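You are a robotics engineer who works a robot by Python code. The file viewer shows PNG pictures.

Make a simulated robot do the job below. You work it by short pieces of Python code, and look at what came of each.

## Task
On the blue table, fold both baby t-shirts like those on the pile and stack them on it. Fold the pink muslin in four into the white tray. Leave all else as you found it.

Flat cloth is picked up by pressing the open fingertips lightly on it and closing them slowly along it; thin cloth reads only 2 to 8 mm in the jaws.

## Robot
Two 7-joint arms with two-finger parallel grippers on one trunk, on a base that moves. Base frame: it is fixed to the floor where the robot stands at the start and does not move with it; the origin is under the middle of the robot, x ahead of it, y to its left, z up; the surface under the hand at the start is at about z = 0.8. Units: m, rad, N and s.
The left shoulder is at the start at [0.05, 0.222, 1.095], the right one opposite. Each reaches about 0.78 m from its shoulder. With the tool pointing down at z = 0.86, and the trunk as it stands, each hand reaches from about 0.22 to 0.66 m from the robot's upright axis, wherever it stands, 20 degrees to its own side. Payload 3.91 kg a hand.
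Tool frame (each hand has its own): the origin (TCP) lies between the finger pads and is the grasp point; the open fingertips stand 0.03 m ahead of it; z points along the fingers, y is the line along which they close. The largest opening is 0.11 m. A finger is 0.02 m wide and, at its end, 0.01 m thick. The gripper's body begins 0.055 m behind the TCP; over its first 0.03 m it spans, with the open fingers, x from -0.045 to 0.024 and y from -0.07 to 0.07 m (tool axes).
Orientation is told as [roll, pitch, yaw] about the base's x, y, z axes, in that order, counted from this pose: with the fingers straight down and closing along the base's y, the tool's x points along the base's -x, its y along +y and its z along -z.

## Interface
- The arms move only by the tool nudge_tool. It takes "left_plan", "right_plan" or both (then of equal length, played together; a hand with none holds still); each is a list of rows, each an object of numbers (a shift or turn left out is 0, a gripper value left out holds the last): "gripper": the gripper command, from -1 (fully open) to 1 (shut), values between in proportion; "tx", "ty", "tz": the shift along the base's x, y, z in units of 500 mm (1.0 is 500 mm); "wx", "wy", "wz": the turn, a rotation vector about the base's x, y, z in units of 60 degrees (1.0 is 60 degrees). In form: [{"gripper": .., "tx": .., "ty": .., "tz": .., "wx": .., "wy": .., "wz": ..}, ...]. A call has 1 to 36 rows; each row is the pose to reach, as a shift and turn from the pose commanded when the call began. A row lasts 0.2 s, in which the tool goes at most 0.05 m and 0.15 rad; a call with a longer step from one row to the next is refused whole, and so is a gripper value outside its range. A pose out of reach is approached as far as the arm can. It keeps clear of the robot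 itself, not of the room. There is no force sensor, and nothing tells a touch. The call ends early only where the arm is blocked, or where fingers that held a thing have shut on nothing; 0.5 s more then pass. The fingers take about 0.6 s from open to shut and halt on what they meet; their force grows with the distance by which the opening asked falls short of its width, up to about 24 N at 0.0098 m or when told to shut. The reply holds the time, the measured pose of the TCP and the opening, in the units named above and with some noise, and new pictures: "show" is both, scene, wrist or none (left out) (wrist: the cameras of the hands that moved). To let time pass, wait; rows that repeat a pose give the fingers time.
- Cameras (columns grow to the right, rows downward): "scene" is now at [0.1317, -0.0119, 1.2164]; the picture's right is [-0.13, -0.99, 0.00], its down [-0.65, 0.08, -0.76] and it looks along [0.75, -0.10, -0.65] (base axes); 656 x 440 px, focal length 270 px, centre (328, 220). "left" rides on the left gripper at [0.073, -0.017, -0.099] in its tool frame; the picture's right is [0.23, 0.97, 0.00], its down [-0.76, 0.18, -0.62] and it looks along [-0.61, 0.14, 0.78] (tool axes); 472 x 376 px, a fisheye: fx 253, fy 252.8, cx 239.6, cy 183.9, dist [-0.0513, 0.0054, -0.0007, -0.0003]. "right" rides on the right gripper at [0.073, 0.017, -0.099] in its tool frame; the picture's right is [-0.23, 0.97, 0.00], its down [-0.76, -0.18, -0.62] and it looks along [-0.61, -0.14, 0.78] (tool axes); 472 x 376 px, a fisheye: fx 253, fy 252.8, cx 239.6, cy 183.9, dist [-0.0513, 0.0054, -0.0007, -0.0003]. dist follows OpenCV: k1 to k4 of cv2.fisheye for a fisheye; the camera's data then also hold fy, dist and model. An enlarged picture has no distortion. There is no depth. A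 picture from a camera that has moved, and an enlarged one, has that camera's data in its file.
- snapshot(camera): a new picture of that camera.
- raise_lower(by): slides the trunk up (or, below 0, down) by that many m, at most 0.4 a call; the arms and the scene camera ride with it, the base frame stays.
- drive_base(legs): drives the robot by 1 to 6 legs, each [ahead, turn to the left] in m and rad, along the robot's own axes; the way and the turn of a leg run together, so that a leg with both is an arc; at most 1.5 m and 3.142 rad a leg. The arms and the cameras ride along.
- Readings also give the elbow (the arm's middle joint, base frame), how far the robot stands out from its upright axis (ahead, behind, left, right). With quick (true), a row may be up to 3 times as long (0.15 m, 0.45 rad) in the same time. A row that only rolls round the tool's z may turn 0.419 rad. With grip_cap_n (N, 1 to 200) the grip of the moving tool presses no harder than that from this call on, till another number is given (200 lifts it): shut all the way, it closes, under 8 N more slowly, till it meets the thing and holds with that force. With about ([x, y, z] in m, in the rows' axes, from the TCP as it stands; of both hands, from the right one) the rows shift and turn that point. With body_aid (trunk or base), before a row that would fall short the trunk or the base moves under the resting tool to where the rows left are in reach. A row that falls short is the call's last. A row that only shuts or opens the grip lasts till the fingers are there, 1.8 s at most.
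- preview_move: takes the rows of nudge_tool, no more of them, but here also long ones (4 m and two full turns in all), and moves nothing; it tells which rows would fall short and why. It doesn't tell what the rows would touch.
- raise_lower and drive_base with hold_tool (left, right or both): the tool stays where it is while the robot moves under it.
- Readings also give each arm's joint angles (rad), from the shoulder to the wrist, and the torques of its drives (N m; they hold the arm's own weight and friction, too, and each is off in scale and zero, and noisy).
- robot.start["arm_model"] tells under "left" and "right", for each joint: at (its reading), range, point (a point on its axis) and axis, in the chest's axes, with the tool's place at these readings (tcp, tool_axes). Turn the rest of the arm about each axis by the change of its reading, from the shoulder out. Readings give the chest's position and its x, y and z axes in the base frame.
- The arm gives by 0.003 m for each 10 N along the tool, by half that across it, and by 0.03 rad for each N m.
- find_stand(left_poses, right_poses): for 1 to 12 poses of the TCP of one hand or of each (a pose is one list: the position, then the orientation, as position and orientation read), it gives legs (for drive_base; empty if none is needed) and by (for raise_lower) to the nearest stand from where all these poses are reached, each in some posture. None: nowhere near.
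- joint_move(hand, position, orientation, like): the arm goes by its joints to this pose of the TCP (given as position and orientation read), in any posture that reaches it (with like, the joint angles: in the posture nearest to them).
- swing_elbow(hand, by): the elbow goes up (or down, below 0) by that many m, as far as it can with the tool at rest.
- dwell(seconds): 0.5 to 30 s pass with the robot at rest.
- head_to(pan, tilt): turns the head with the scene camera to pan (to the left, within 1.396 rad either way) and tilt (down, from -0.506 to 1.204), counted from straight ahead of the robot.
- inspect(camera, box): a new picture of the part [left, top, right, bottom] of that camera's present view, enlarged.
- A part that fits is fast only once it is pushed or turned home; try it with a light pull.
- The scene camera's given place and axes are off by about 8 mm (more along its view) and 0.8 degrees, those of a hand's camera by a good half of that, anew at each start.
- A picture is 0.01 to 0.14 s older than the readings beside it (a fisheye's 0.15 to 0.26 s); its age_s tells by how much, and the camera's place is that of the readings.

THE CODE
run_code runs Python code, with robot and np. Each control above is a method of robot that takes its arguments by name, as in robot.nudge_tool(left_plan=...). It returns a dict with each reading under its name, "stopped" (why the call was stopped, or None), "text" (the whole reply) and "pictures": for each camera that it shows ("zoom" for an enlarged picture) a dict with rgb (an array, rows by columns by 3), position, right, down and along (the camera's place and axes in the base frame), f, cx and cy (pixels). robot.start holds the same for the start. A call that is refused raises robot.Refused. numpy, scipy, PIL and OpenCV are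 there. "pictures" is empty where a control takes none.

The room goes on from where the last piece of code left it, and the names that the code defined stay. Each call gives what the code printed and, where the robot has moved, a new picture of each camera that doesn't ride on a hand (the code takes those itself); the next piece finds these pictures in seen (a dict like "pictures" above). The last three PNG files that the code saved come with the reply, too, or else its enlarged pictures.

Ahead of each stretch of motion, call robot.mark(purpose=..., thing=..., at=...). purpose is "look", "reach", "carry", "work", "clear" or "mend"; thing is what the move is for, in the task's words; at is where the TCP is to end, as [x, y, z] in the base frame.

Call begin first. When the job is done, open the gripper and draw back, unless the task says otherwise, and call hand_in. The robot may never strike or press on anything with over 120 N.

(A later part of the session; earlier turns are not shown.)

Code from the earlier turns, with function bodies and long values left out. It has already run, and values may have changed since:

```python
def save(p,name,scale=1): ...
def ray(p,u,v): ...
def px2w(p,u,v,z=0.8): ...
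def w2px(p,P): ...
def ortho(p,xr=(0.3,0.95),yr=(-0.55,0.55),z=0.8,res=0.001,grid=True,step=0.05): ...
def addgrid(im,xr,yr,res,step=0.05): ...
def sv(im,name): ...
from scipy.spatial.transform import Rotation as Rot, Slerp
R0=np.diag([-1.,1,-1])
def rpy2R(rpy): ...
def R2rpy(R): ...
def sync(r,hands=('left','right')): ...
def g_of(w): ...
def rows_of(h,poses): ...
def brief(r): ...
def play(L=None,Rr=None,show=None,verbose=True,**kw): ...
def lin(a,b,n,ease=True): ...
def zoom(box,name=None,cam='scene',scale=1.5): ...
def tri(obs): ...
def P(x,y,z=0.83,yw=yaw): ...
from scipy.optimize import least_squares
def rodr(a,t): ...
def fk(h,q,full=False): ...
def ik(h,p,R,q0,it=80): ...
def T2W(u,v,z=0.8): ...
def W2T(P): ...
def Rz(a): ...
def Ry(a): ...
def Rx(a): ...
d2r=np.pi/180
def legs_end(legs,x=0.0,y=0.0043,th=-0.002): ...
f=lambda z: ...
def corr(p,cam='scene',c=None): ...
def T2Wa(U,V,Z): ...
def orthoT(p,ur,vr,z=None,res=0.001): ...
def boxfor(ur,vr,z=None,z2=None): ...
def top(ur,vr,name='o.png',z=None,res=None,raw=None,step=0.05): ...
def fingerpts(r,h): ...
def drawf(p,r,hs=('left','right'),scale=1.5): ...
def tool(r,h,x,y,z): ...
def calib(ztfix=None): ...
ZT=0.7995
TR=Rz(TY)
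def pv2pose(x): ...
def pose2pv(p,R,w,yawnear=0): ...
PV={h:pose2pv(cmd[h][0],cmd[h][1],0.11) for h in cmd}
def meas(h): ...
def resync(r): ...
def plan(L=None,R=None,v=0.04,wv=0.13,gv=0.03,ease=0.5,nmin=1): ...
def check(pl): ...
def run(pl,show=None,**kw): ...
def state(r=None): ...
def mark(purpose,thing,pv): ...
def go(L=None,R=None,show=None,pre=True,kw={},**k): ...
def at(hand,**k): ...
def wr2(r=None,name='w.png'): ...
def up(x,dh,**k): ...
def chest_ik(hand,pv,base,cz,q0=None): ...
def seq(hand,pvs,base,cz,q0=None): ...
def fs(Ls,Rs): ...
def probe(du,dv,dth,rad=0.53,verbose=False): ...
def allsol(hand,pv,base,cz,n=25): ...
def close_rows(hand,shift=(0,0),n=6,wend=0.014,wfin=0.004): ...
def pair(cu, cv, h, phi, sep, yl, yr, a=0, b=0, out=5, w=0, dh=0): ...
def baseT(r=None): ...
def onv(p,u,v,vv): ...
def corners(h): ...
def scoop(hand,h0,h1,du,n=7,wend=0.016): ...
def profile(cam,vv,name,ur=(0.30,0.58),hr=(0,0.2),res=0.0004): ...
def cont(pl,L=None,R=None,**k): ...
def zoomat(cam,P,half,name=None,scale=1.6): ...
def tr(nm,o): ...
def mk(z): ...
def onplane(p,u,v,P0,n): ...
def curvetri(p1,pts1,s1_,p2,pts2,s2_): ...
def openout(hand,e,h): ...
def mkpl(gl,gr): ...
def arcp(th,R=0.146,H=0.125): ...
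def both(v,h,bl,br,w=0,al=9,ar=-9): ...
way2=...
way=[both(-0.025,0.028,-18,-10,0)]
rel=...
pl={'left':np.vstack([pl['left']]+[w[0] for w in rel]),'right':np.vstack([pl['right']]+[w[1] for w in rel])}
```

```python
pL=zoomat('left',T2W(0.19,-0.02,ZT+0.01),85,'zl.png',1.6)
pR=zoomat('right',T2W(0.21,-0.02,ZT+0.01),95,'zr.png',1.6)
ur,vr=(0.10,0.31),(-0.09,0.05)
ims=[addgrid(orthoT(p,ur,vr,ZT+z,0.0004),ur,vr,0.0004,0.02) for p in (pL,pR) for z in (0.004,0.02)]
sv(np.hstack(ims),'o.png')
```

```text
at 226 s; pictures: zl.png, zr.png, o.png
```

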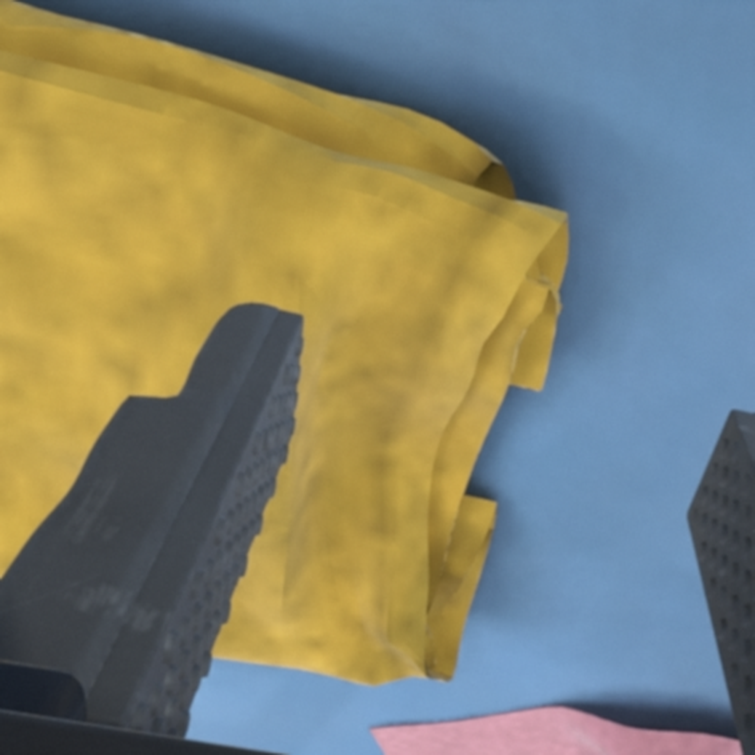

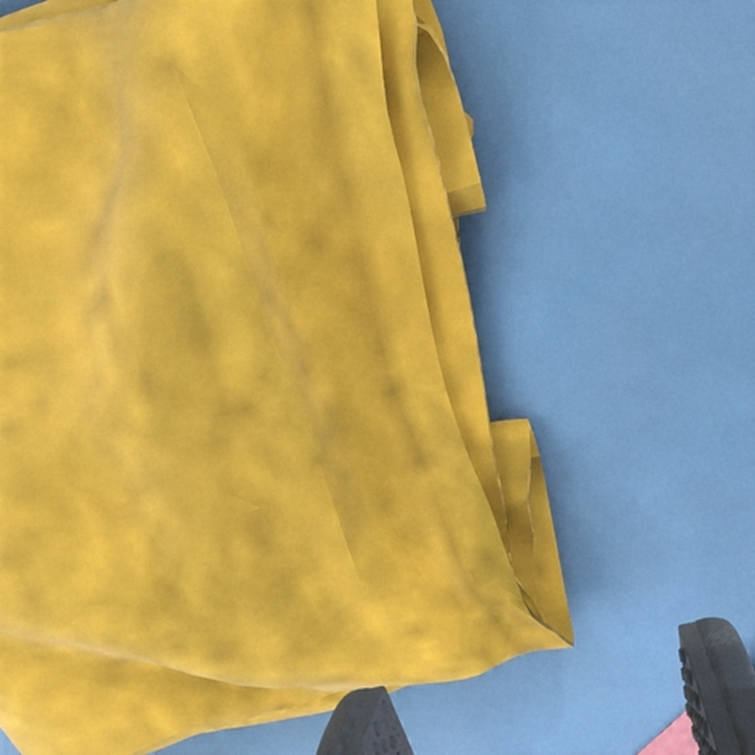

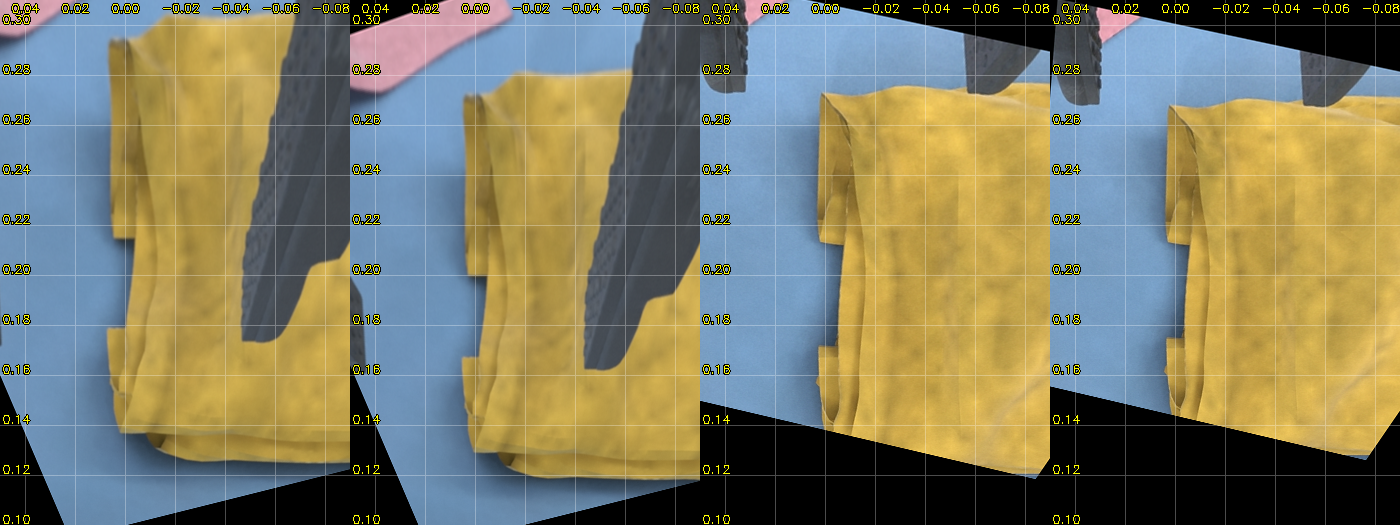

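```python
gl=[0.144,-0.011,0.0015,0,11,-2,0.062]; gr=[0.258,-0.013,0.0015,0,-11,-2,0.062]
pl=plan([up(gl,0.03),up(gl,0.008),gl],[up(gr,0.03),up(gr,0.008),gr],v=0.018)
keep=dict(PV); PV['left']=np.array(gl,float); PV['right']=np.array(gr,float)
cl={h:close_rows(h,(0,-0.025),n=8,wend=0.018,wfin=0.012) for h in ('left','right')}; PV.update(keep)
print(np.round(cl['left'],4))
pl2={h:np.vstack([pl[h],cl[h]]) for h in pl}
mark('reach','folded yellow baby t-shirt',gl)
if check(pl2): run(pl)
wr2()
```

```text
[[ 0.144  -0.0137  0.0015  0.     11.     -2.      0.0565]
 [ 0.144  -0.0165  0.0015  0.     11.     -2.      0.051 ]
 [ 0.144  -0.0192  0.0015  0.     11.     -2.      0.0455]
 [ 0.144  -0.022   0.0015  0.     11.     -2.      0.04  ]
 [ 0.144  -0.0247  0.0015  0.     11.     -2.      0.0345]
 [ 0.144  -0.0275  0.0015  0.     11.     -2.      0.029 ]
 [ 0.144  -0.0302  0.0015  0.     11.     -2.      0.0235]
 [ 0.144  -0.033   0.0015  0.     11.     -2.      0.018 ]
 [ 0.144  -0.036   0.0015  0.     11.     -2.      0.    ]]
preview(14 rows): every row is in reach
t=227.7 chest [-0.181 -0.129  1.148]
  left tip [ 0.1444 -0.0119  0.0063] ang [ 0.1 11.1 -2.9] w 0.0622 | cmd h 0.0015 | q [ 1.    0.75 -1.5   2.27  0.86 -1.52  1.49] tq [3.3, 1.11, 0.77, 1.47, 0.34, 0.28, -0.02]
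  right tip [ 0.2574 -0.0129  0.0059] ang [ -0.3 -10.8  -2.8] w 0.0625 | cmd h 0.0015 | q [ 1.32 -0.31 -1.66  0.69 -1.58  1.52 -2.11] tq [7.11, -1.13, 1.41, 0.03, 0.03, -0.56, -0.05]
at 228 s; pictures: scene, w.png
```

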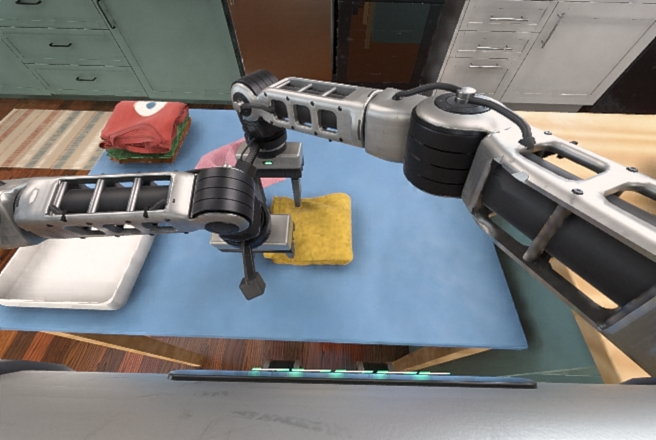

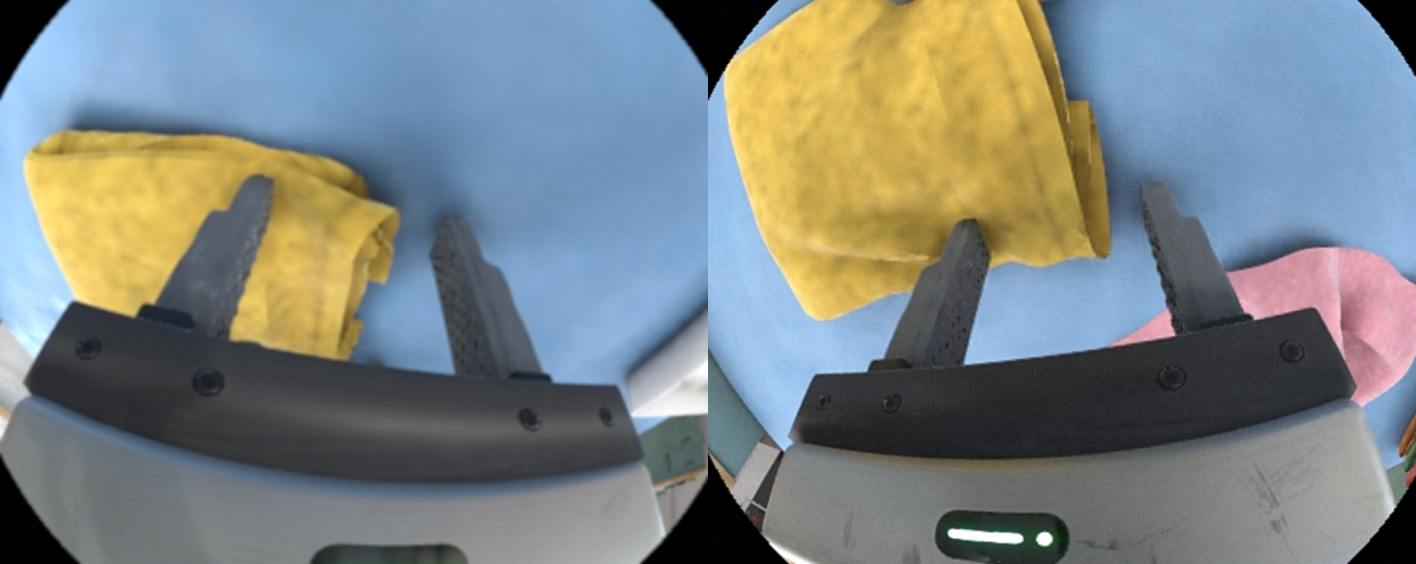

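```python
run(cl)
mark('carry','folded yellow baby t-shirt',at('left',h=0.055,dv=-0.01))
go([at('left',h=0.02,dv=-0.002),at('left',h=0.055,dv=-0.012)],[at('right',h=0.02,dv=-0.002),at('right',h=0.055,dv=-0.012)],v=0.022)
wr2()
top((0.05,0.4),(-0.25,0.12),'t.png',z=ZT+0.02)
```

```text
t=229.8 chest [-0.181 -0.129  1.147]
  left tip [ 0.1444 -0.0366  0.0077] ang [-0.  11.3 -2.4] w 0.0063 | cmd h 0.0015 | q [ 1.02  0.64 -1.52  2.23  0.86 -1.57  1.54] tq [3.94, -0.09, 0.19, 0.53, 0.45, 0.39, 0.12]
  right tip [ 0.2576 -0.0349  0.007 ] ang [  0.  -10.5  -2.1] w 0.0063 | cmd h 0.0015 | q [ 1.33 -0.19 -1.65  0.87 -1.58  1.51 -2.06] tq [6.68, 0.79, 0.7, -0.2, -0.3, 0.16, -0.04]
preview(4 rows): every row is in reach
t=231.4 chest [-0.179 -0.129  1.147]
  left tip [ 0.1439 -0.0483  0.0551] ang [-0.1 10.9 -2.1] w 0.0059 | cmd h 0.0550 | q [ 1.1   0.59 -1.42  2.28  1.   -1.7   1.59] tq [8.04, -0.42, 3.92, 2.27, -0.13, 0.26, 0.04]
  right tip [ 0.2581 -0.0497  0.0543] ang [  0.  -11.   -2.2] w 0.0052 | cmd h 0.0550 | q [ 1.41 -0.11 -1.61  1.01 -1.54  1.59 -2.  ] tq [10.4, -0.28, 4.26, 0.52, 0.15, 0.0, 0.01]
at 232 s; pictures: scene, w.png, t.png
```

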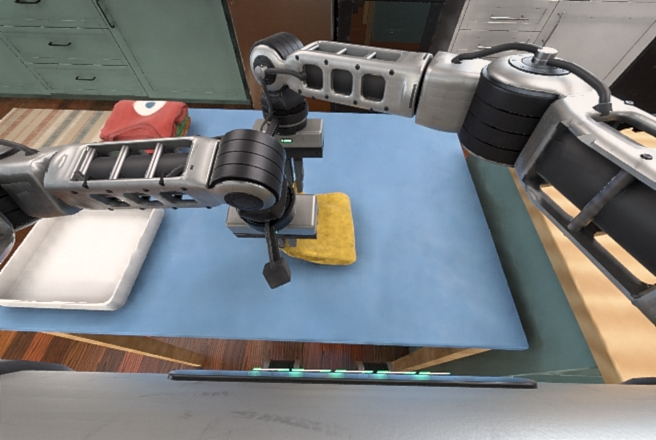

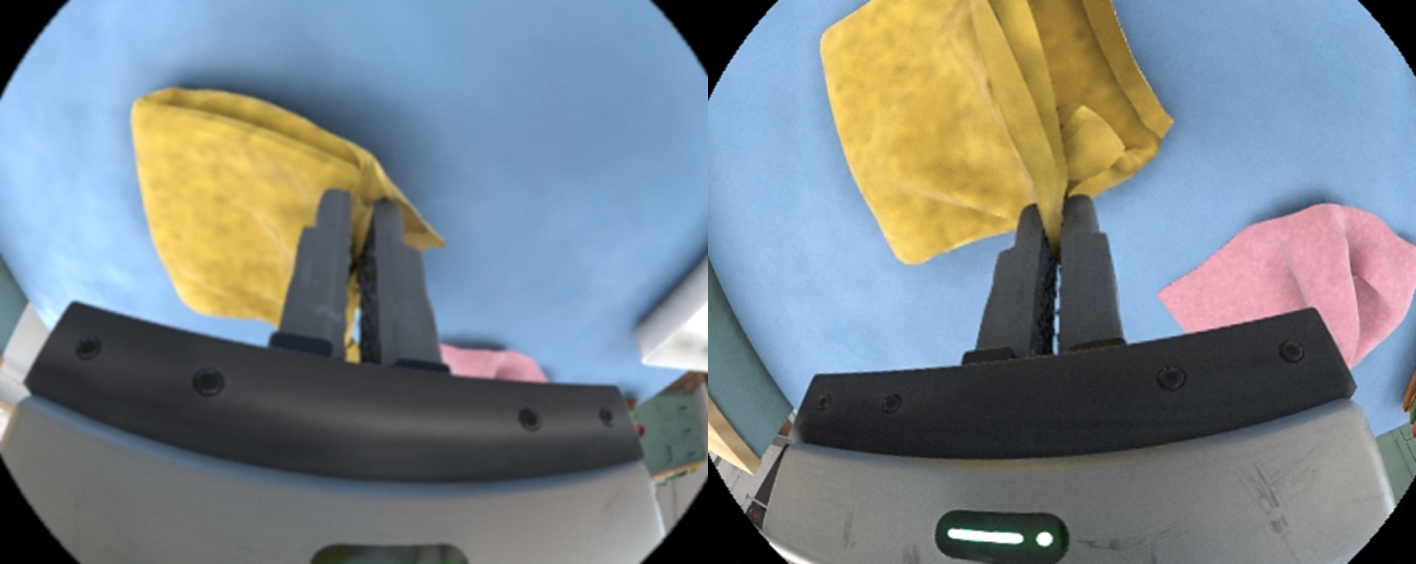

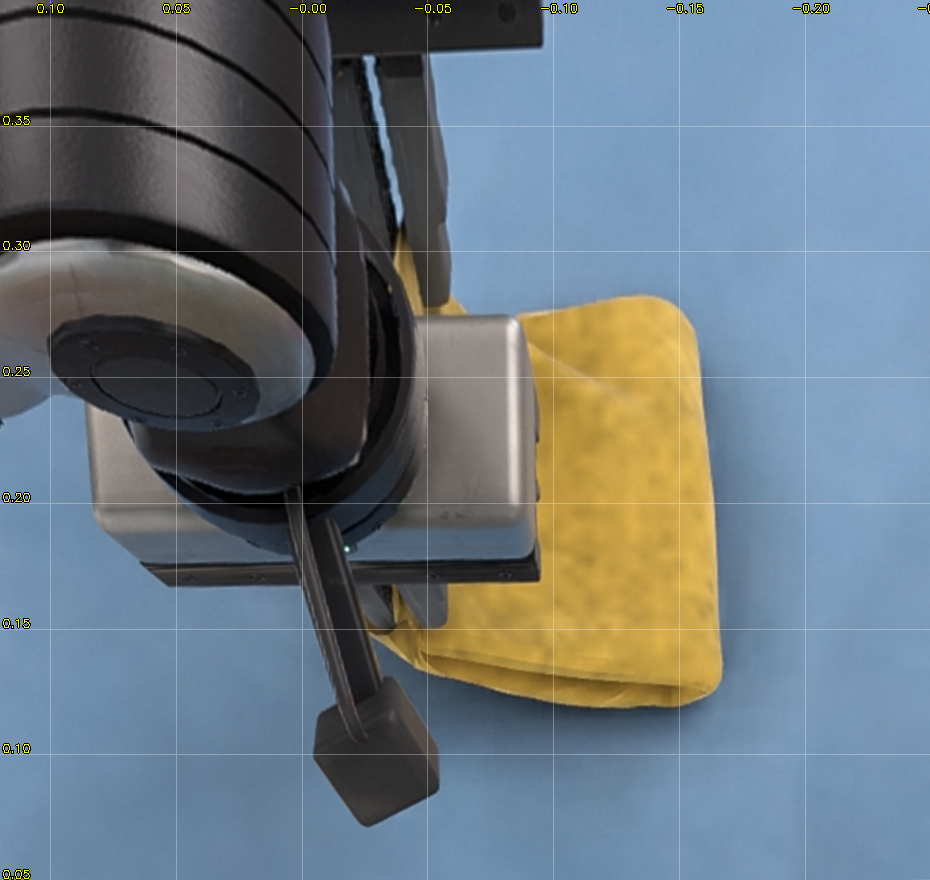

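```python
pL=zoomat('left',T2W(0.16,-0.04,ZT+0.04),70,'zl.png',1.6)
pR=zoomat('right',T2W(0.235,-0.03,ZT+0.02),85,'zr.png',1.6)
ur,vr=(0.10,0.31),(-0.09,0.05)
ims=[addgrid(orthoT(p,ur,vr,ZT+z,0.0004),ur,vr,0.0004,0.02) for p in (pL,pR) for z in (0.004,0.02)]
sv(np.hstack(ims),'o.png')
```

```text
at 232 s; pictures: zl.png, zr.png, o.png
```

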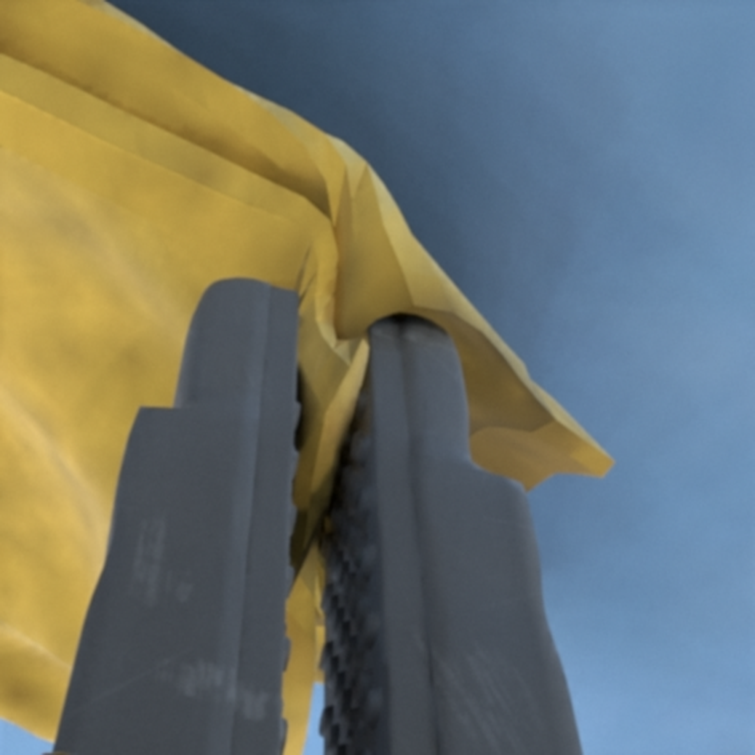

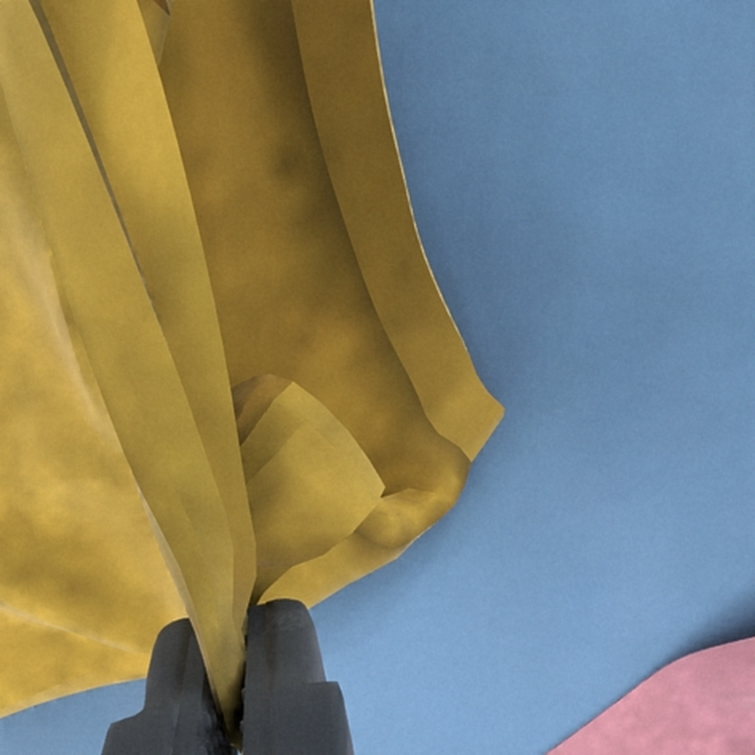

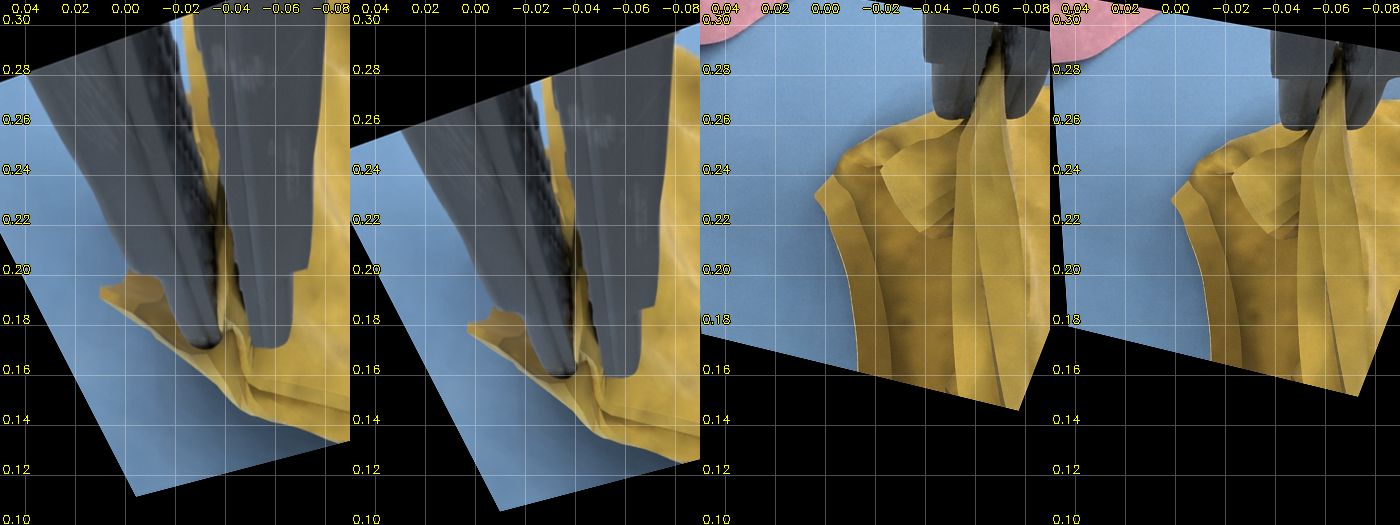

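```python
L=[[0.144,-0.041,0.035,0,17,-2,0],[0.144,-0.037,0.020,0,22,-2,0]]
R=[[0.258,-0.040,0.036,0,-11,-6,0],[0.258,-0.031,0.024,0,-11,-10,0]]
pl=plan(L,R,v=0.02)
relR=[[0.258,-0.030,0.024,0,-11,-10,0.016],[0.258,-0.023,0.025,0,-11,-9,0.024],[0.257,-0.010,0.029,0,-10,-7,0.03],[0.254,-0.002,0.037,0,-8,-5,0.04],[0.247,-0.004,0.047,0,-6,-4,0.056],[0.240,-0.012,0.050,0,-4,-4,0.07]]
relL=[[0.144,-0.037,0.020,0,a,-2,0] for a in (23,24,25,26,27,28)]
pl={'left':np.vstack([pl['left']]+relL),'right':np.vstack([pl['right']]+relR)}
gr=[0.239,-0.013,0.0,0,-4,-4,0.07]
pl2=cont(pl,[relL[-1]],[gr],v=0.02)
check(pl2)
```

```text
preview(13 rows): every row is in reach
at 232 s; pictures: scene
```

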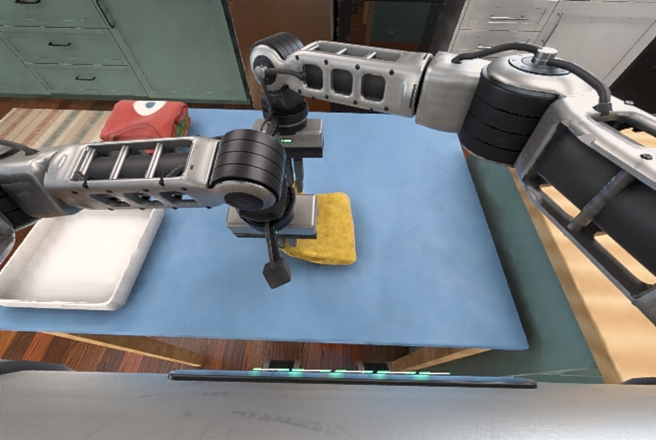

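```python
L=[[0.144,-0.041,0.033,0,17,-2,0],[0.144,-0.037,0.016,0,22,-2,0]]
pl=plan(L,R,v=0.02)
relL=[[0.144,-0.037,0.016,0,a,-2,0] for a in (23,24,25,26,27,28)]
pl={'left':np.vstack([pl['left']]+relL),'right':np.vstack([pl['right']]+relR)}
mark('mend','folded yellow baby t-shirt (far corner, shoulder missed)',relR[-1])
if check(pl): run(pl)
wr2()
pR=zoomat('right',T2W(0.23,-0.02,ZT+0.02),85,'zr.png',1.6)
ur,vr=(0.10,0.31),(-0.09,0.05)
ims=[addgrid(orthoT(p,ur,vr,ZT+z,0.0004),ur,vr,0.0004,0.02) for p in (pR,) for z in (0.004,0.02)]
sv(np.hstack(ims),'o.png')
```

```text
preview(10 rows): every row is in reach
t=234.1 chest [-0.179 -0.129  1.148]
  left tip [ 0.1438 -0.0372  0.0157] ang [-0.2 27.8 -2.1] w 0.0059 | cmd h 0.0160 | q [ 0.99  0.63 -1.66  2.38  0.45 -1.66  1.7 ] tq [6.74, -0.3, 3.38, 3.46, -0.21, 0.03, 0.03]
  right tip [ 0.2398 -0.0119  0.0483] ang [-0.2 -3.7 -4.1] w 0.0703 | cmd h 0.0500 | q [ 1.43 -0.21 -1.67  1.06 -1.62  1.53 -1.85] tq [10.22, -1.19, 4.51, 0.53, 0.16, 0.12, -0.02]
at 234 s; pictures: scene, w.png, zr.png, o.png
```

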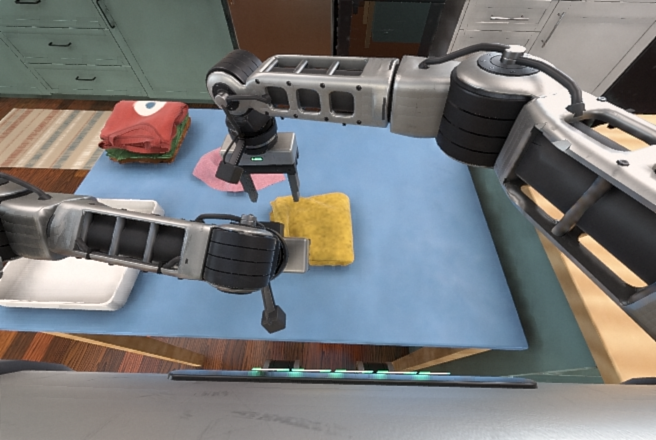

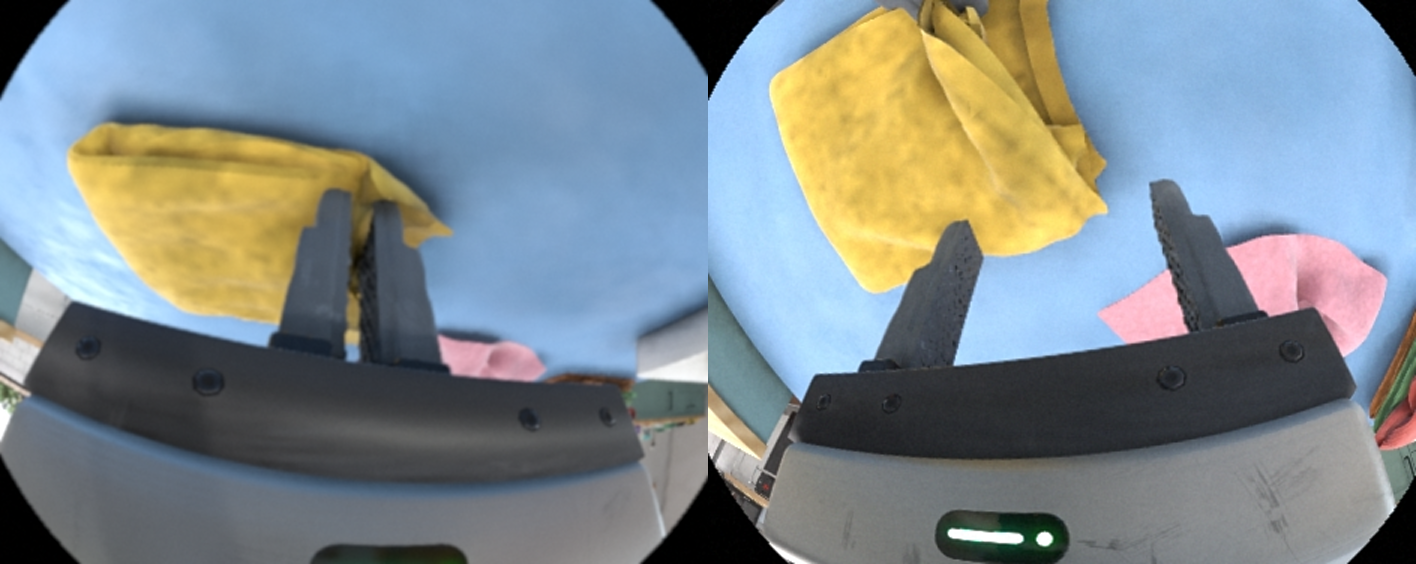

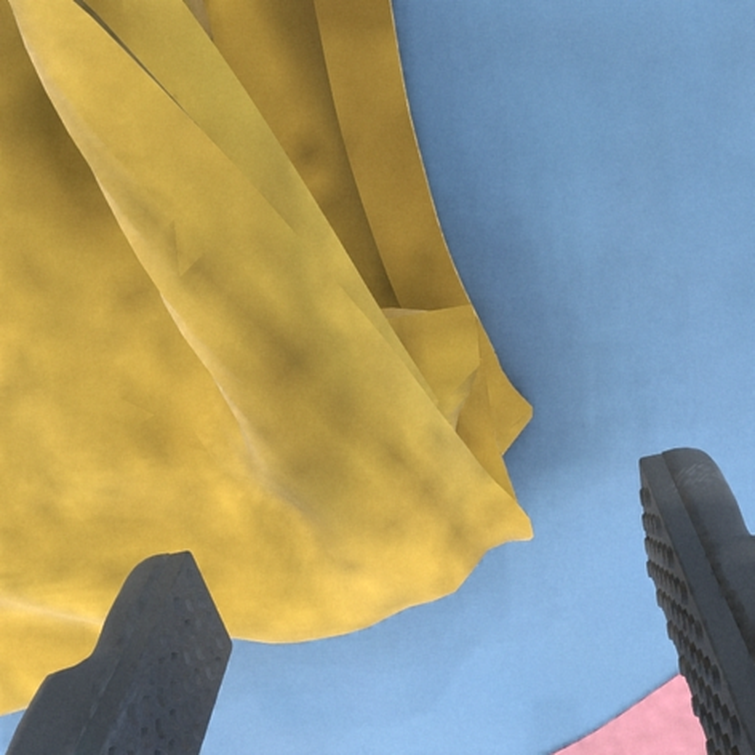

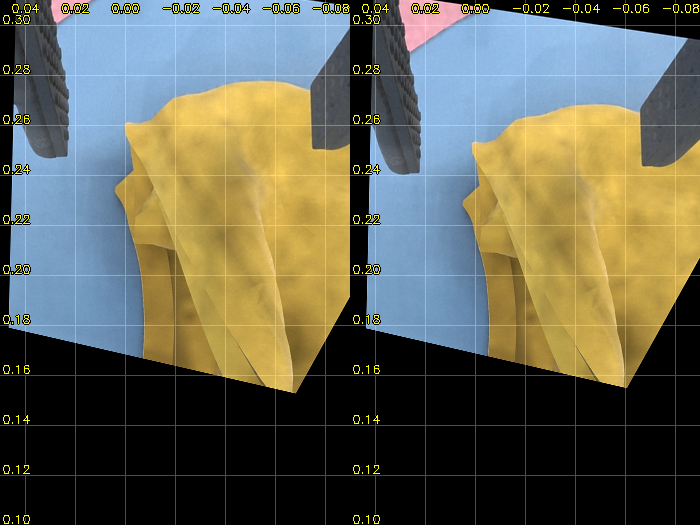

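```python
gr=[0.237,-0.014,0.0,0,-3,-4,0.068]
pl=plan(None,[up(gr,0.025),up(gr,0.008),gr],v=0.018)
rows=[]
for i in range(1,9):
    w=0.068+(0.018-0.068)*i/8; rows.append([0.237,-0.014-0.026*(0.068-w)/0.058,0.0,0,-3,-4-3*i/8,w])
rows.append([0.237,-0.040,0.0,0,-3,-6,0])
pl={'right':np.vstack([pl['right'],rows])}
mark('mend','folded yellow baby t-shirt (far corner, all layers)',rows[-1])
if check(pl):
    run(pl)
    go([[0.144,-0.039,0.03,0,26,-2,0],[0.144,-0.048,0.058,0,22,-2,0]],[[0.238,-0.042,0.02,0,-5,-4,0],[0.239,-0.050,0.055,0,-9,-2,0]],v=0.022)
wr2()
pR=zoomat('right',T2W(0.215,-0.04,ZT+0.03),95,'zr.png',1.6)
```

```text
preview(13 rows): every row is in reach
t=237.6 chest [-0.18  -0.129  1.148]
  left tip [ 0.143  -0.0372  0.0159] ang [-0.2 27.8 -2.1] w 0.0059 | cmd h 0.0160 | q [ 0.99  0.63 -1.66  2.38  0.45 -1.66  1.7 ] tq [6.79, 0.22, 3.28, 3.7, -0.27, 0.08, 0.07]
  right tip [ 0.2369 -0.0362  0.0072] ang [-0.  -2.5 -5.8] w 0.0085 | cmd h -0.0000 | q [ 1.37 -0.15 -1.74  1.12 -1.67  1.47 -1.83] tq [4.89, 2.8, 0.03, -0.45, -0.09, -0.06, -0.02]
preview(4 rows): every row is in reach
t=239.0 chest [-0.179 -0.129  1.148]
  left tip [ 0.144  -0.0485  0.0577] ang [-0.2 22.  -2.4] w 0.0059 | cmd h 0.0580 | q [ 1.07  0.58 -1.5   2.4   0.74 -1.74  1.68] tq [8.04, 0.23, 3.66, 3.0, -0.31, 0.11, 0.13]
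  right tip [ 0.2392 -0.0494  0.054 ] ang [ 0.1 -9.  -2. ] w 0.0074 | cmd h 0.0550 | q [ 1.43 -0.06 -1.64  1.17 -1.54  1.55 -1.9 ] tq [10.06, -0.85, 4.64, 0.43, 0.1, -0.1, 0.06]
at 239 s; pictures: scene, w.png, zr.png
```

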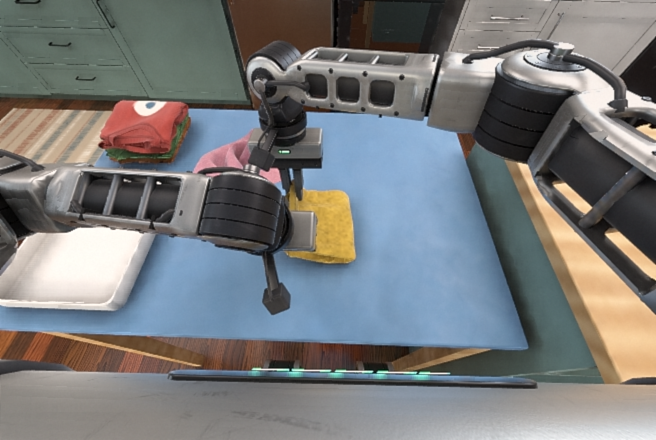

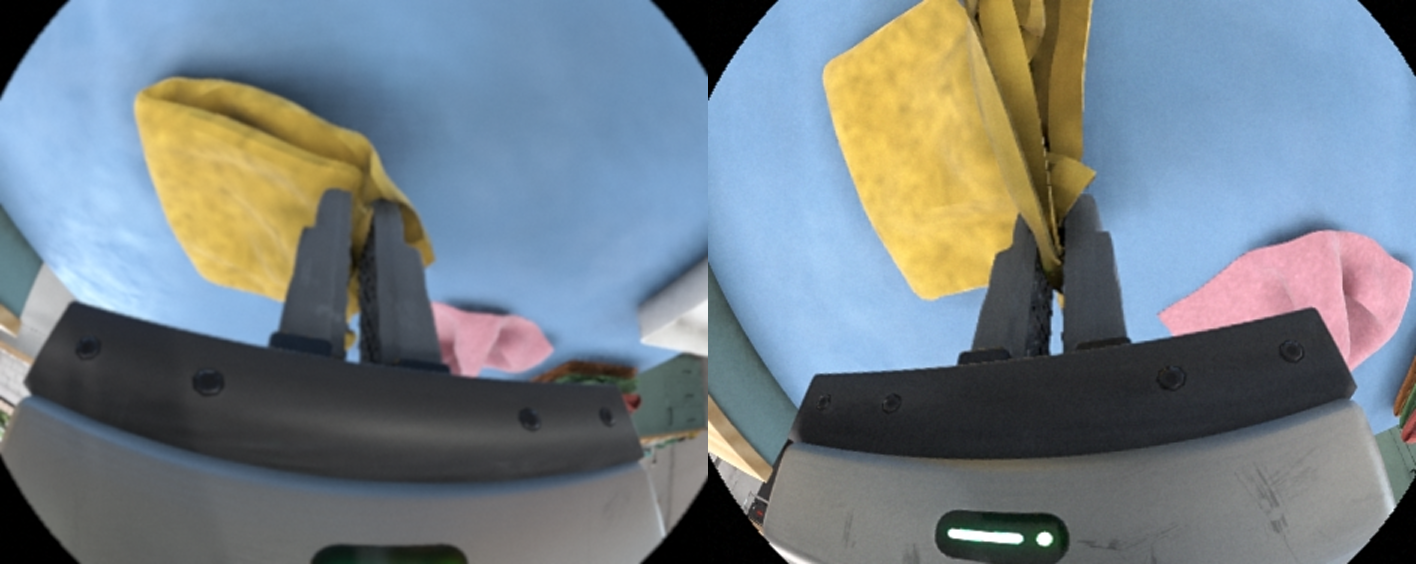

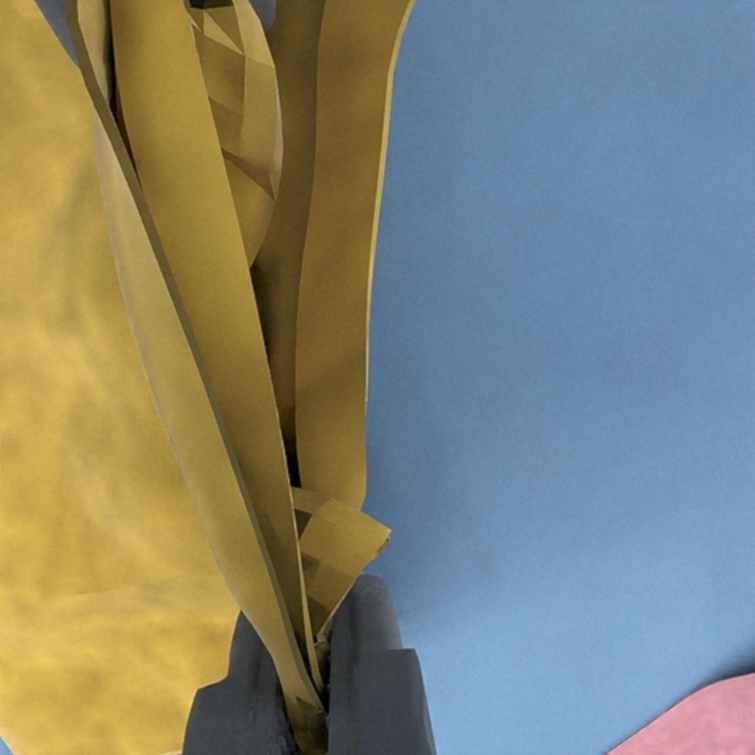

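```python
def pv_from(u,v,h,Rl,w,yawnear):
    R=TR@Rl; return pose2pv(T2W(u,v,ZT+h)-0.03*R[:,2],R,w,yawnear)
def pair2(cu,cv,h,phi,sep,tilt=0,outL=22,outR=9,w=0,dh=0,yl=None,yr=None):
    # phi: dir from right to left hand; tilt: fingers toward direction (phi-90); exact rotation composition
    e=np.array([np.cos(phi*d2r),np.sin(phi*d2r),0]); res=[]
    for s,out,yw in ((1,outL,phi-180 if yl is None else yl),(-1,outR,phi-180 if yr is None else yr)):
        n=np.array([e[1],-e[0],0])  # phi-90
        Rout=Rot.from_rotvec(-s*out*d2r*n).as_matrix()
        Rt=Rot.from_rotvec(-tilt*d2r*e).as_matrix()
        Rl=Rt@Rout@Rz(yw*d2r)@R0
        res.append(pv_from(cu+s*e[0]*sep/2,cv+s*e[1]*sep/2,h+s*dh,Rl,w,yw))
    return res
print(np.round(pair2(0.1915,-0.049,0.056,180,0.095),3),PV)
print(np.round(pair2(0.4,0.32,0.1,90,0.095,50),3))
way=[pair2(0.192,-0.075,0.10,180,0.096,0,21,10),pair2(0.196,-0.11,0.15,178,0.097,0,20,11),pair2(0.21,-0.125,0.19,160,0.097,0,19,12),pair2(0.24,-0.129,0.215,125,0.097,0,18,13),pair2(0.26,-0.129,0.225,90,0.097,0,18,13)]
pl=plan([w[0] for w in way],[w[1] for w in way],v=0.03,wv=0.11)
mark('carry','folded yellow baby t-shirt',way[-1][0])
if check(pl): run(pl)
wr2()
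```

```text
[[ 0.144 -0.049  0.056 -0.    22.    -0.     0.   ]
 [ 0.239 -0.049  0.056  0.    -9.     0.     0.   ]] {'left': array([ 0.144, -0.048,  0.058, -0.   , 22.   , -2.   ,  0.   ]), 'right': array([ 0.239, -0.05 ,  0.055, -0.   , -9.   , -2.   ,  0.   ])}
[[   0.4      0.368    0.1   -100.358   47.248  -24.92     0.   ]
 [   0.4      0.272    0.1    -85.796   49.542   10.243    0.   ]]
preview(20 rows): every row is in reach
t=243.4 chest [-0.179 -0.129  1.15 ]
  left tip [ 0.2599 -0.0813  0.2239] ang [-90.1  -0.1 -17.9] w 0.0056 | cmd h 0.2250 | q [ 1.54  0.53 -1.26  1.7   1.71 -1.58 -0.39] tq [11.78, 0.08, 5.24, 0.49, 0.11, 0.45, 0.07]
  right tip [ 0.2597 -0.1767  0.2232] ang [-90.2  -0.2  12.8] w 0.0070 | cmd h 0.2250 | q [ 1.72  0.54 -1.48  1.7  -1.34  1.52 -0.37] tq [9.98, 1.69, 5.32, -0.74, 0.09, -0.24, 0.02]
at 244 s; pictures: scene, w.png
```

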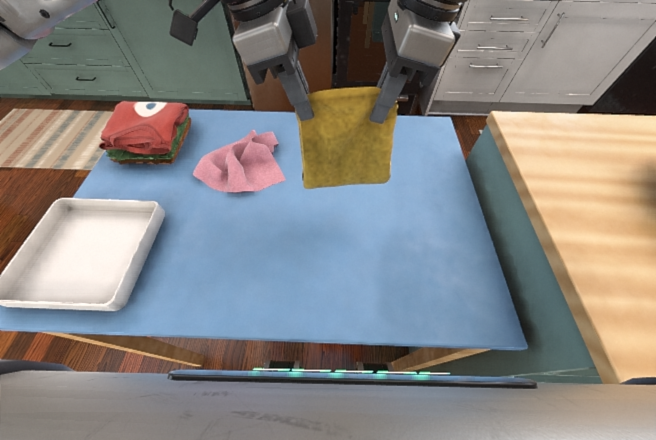

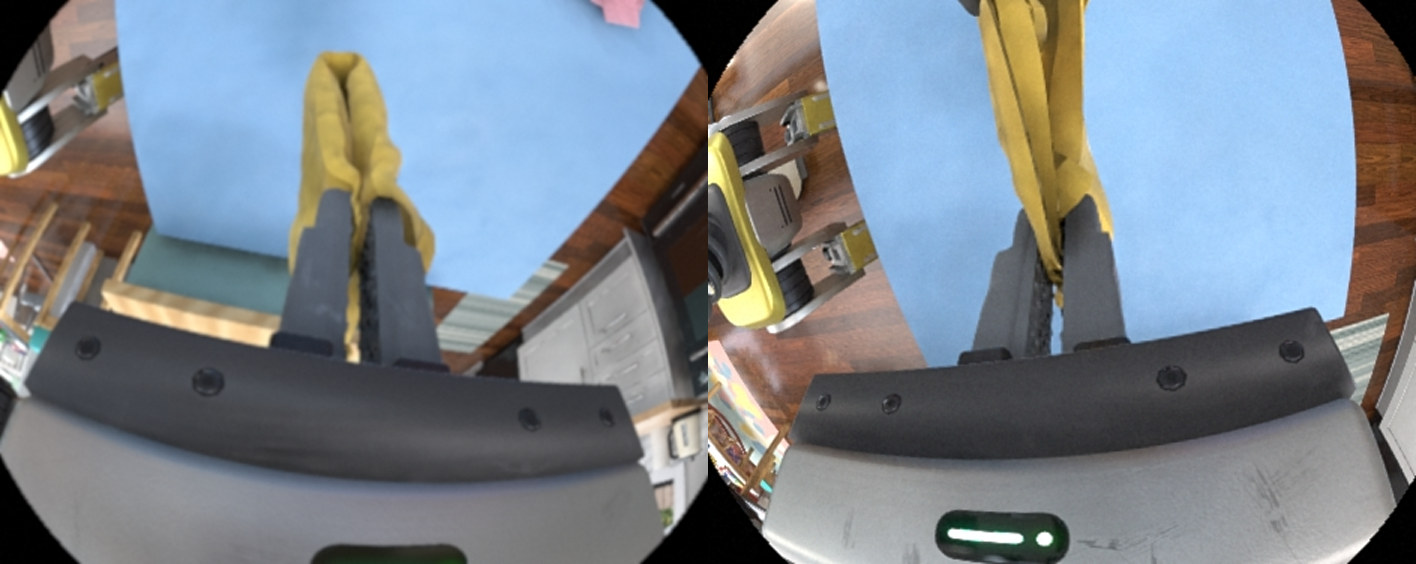

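```python
pM1=zoomat('scene',T2W(0.39,0.09,ZT+0.01),42,'m1.png',1.6)
pP1=zoomat('scene',T2W(0.44,0.32,ZT+0.05),42,'p1.png',1.6)
pY1=zoomat('scene',T2W(0.26,-0.13,ZT+0.16),62,'y1.png',1.4)
b=baseT(); print(b)
mk=lambda z:[[z[0],0],[0,1.2],[z[1],0],[0.18,z[2]]]
sol=least_squares(lambda z:np.array(legs_end(mk(z),b[0],b[1],b[2]*d2r))-[-0.25,0.098,1.5*d2r],[-0.26,0.14,-1.19]); legs=[[float(a),float(t)] for a,t in mk(sol.x)]; print(legs,sol.cost)
```

```text
(np.float64(-0.17919665552378988), np.float64(-0.12860742280008897), np.float64(0.8279521869464768))
[[-0.2578711772083622, 0.0], [0.0, 1.2], [0.1405808287780426, 0.0], [0.18, -1.1882705529313886]] 4.83889898527293e-33
at 245 s; pictures: m1.png, p1.png, y1.png
```

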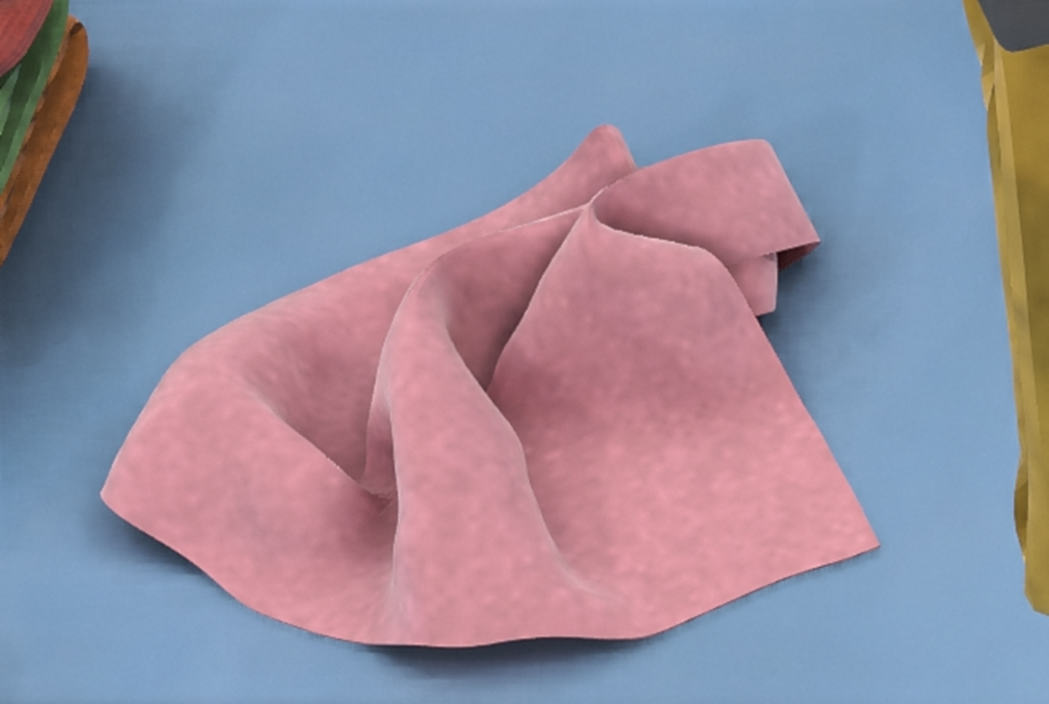

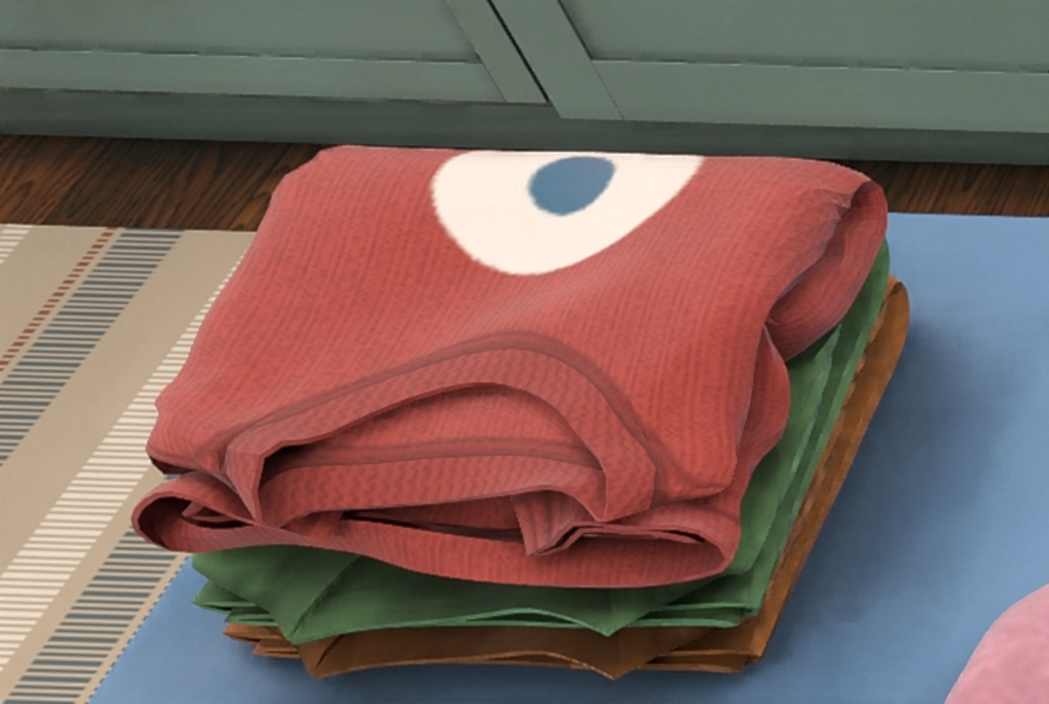

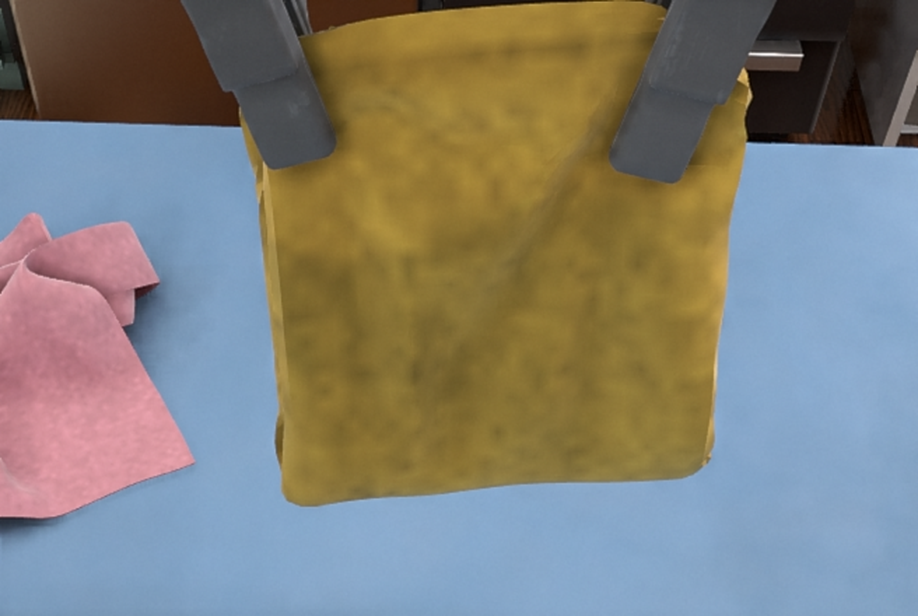

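```python
robot.mark(purpose='carry',thing='folded yellow baby t-shirt',at=[float(c) for c in T2W(0.40,0.37,ZT+0.12)])
r=robot.drive_base(legs=legs); print(r['stopped']); resync(r); state(r); b=baseT(r); print(b)
```

```text
None
t=253.7 chest [-0.253  0.099  1.15 ]
  left tip [0.1859 0.15   0.2237] ang [-90.   -0.1 -17.9] w 0.0056 | cmd h 0.2237 | q [ 1.54  0.53 -1.26  1.7   1.71 -1.58 -0.4 ] tq [12.36, -0.94, 5.27, 0.39, 0.14, 0.27, 0.07]
  right tip [0.1866 0.054  0.2232] ang [-90.   -0.3  12.8] w 0.0067 | cmd h 0.2232 | q [ 1.72  0.54 -1.47  1.7  -1.34  1.52 -0.36] tq [9.96, 0.86, 5.41, -0.58, 0.11, -0.29, 0.05]
(np.float64(-0.2531383076453727), np.float64(0.0993482792157431), np.float64(1.2039184306582495))
at 254 s; pictures: scene
```

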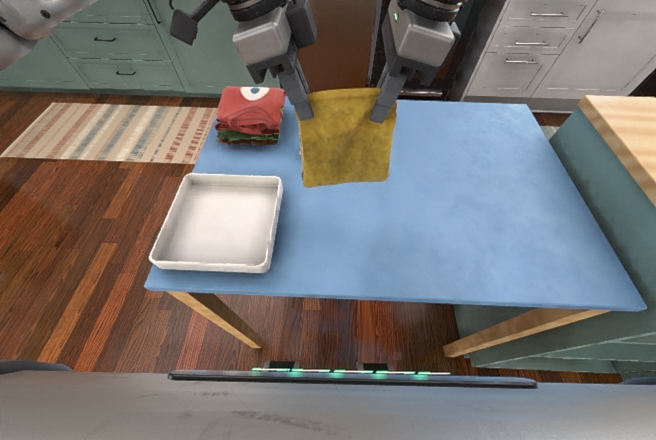

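```python
r=robot.drive_base(legs=[[0.077,0]]); print(r['stopped']); resync(r); state(r); b=baseT(r); print(b)
top((0.28,0.6),(0.18,0.46),'t.png',z=ZT+0.06,step=0.02)
wr2()
```

```text
None
t=255.5 chest [-0.176  0.101  1.15 ]
  left tip [0.263  0.1515 0.2239] ang [-90.   -0.1 -17.9] w 0.0056 | cmd h 0.2239 | q [ 1.54  0.53 -1.26  1.7   1.71 -1.58 -0.4 ] tq [12.03, -0.44, 5.22, 0.59, 0.18, 0.36, 0.06]
  right tip [0.2635 0.0557 0.2234] ang [-90.   -0.3  12.8] w 0.0067 | cmd h 0.2234 | q [ 1.72  0.54 -1.47  1.7  -1.34  1.52 -0.36] tq [10.07, 1.54, 5.24, -0.43, 0.06, -0.31, 0.07]
(np.float64(-0.17627550437250952), np.float64(0.10095746318196049), np.float64(1.1918002232061542))
at 256 s; pictures: scene, t.png, w.png
```

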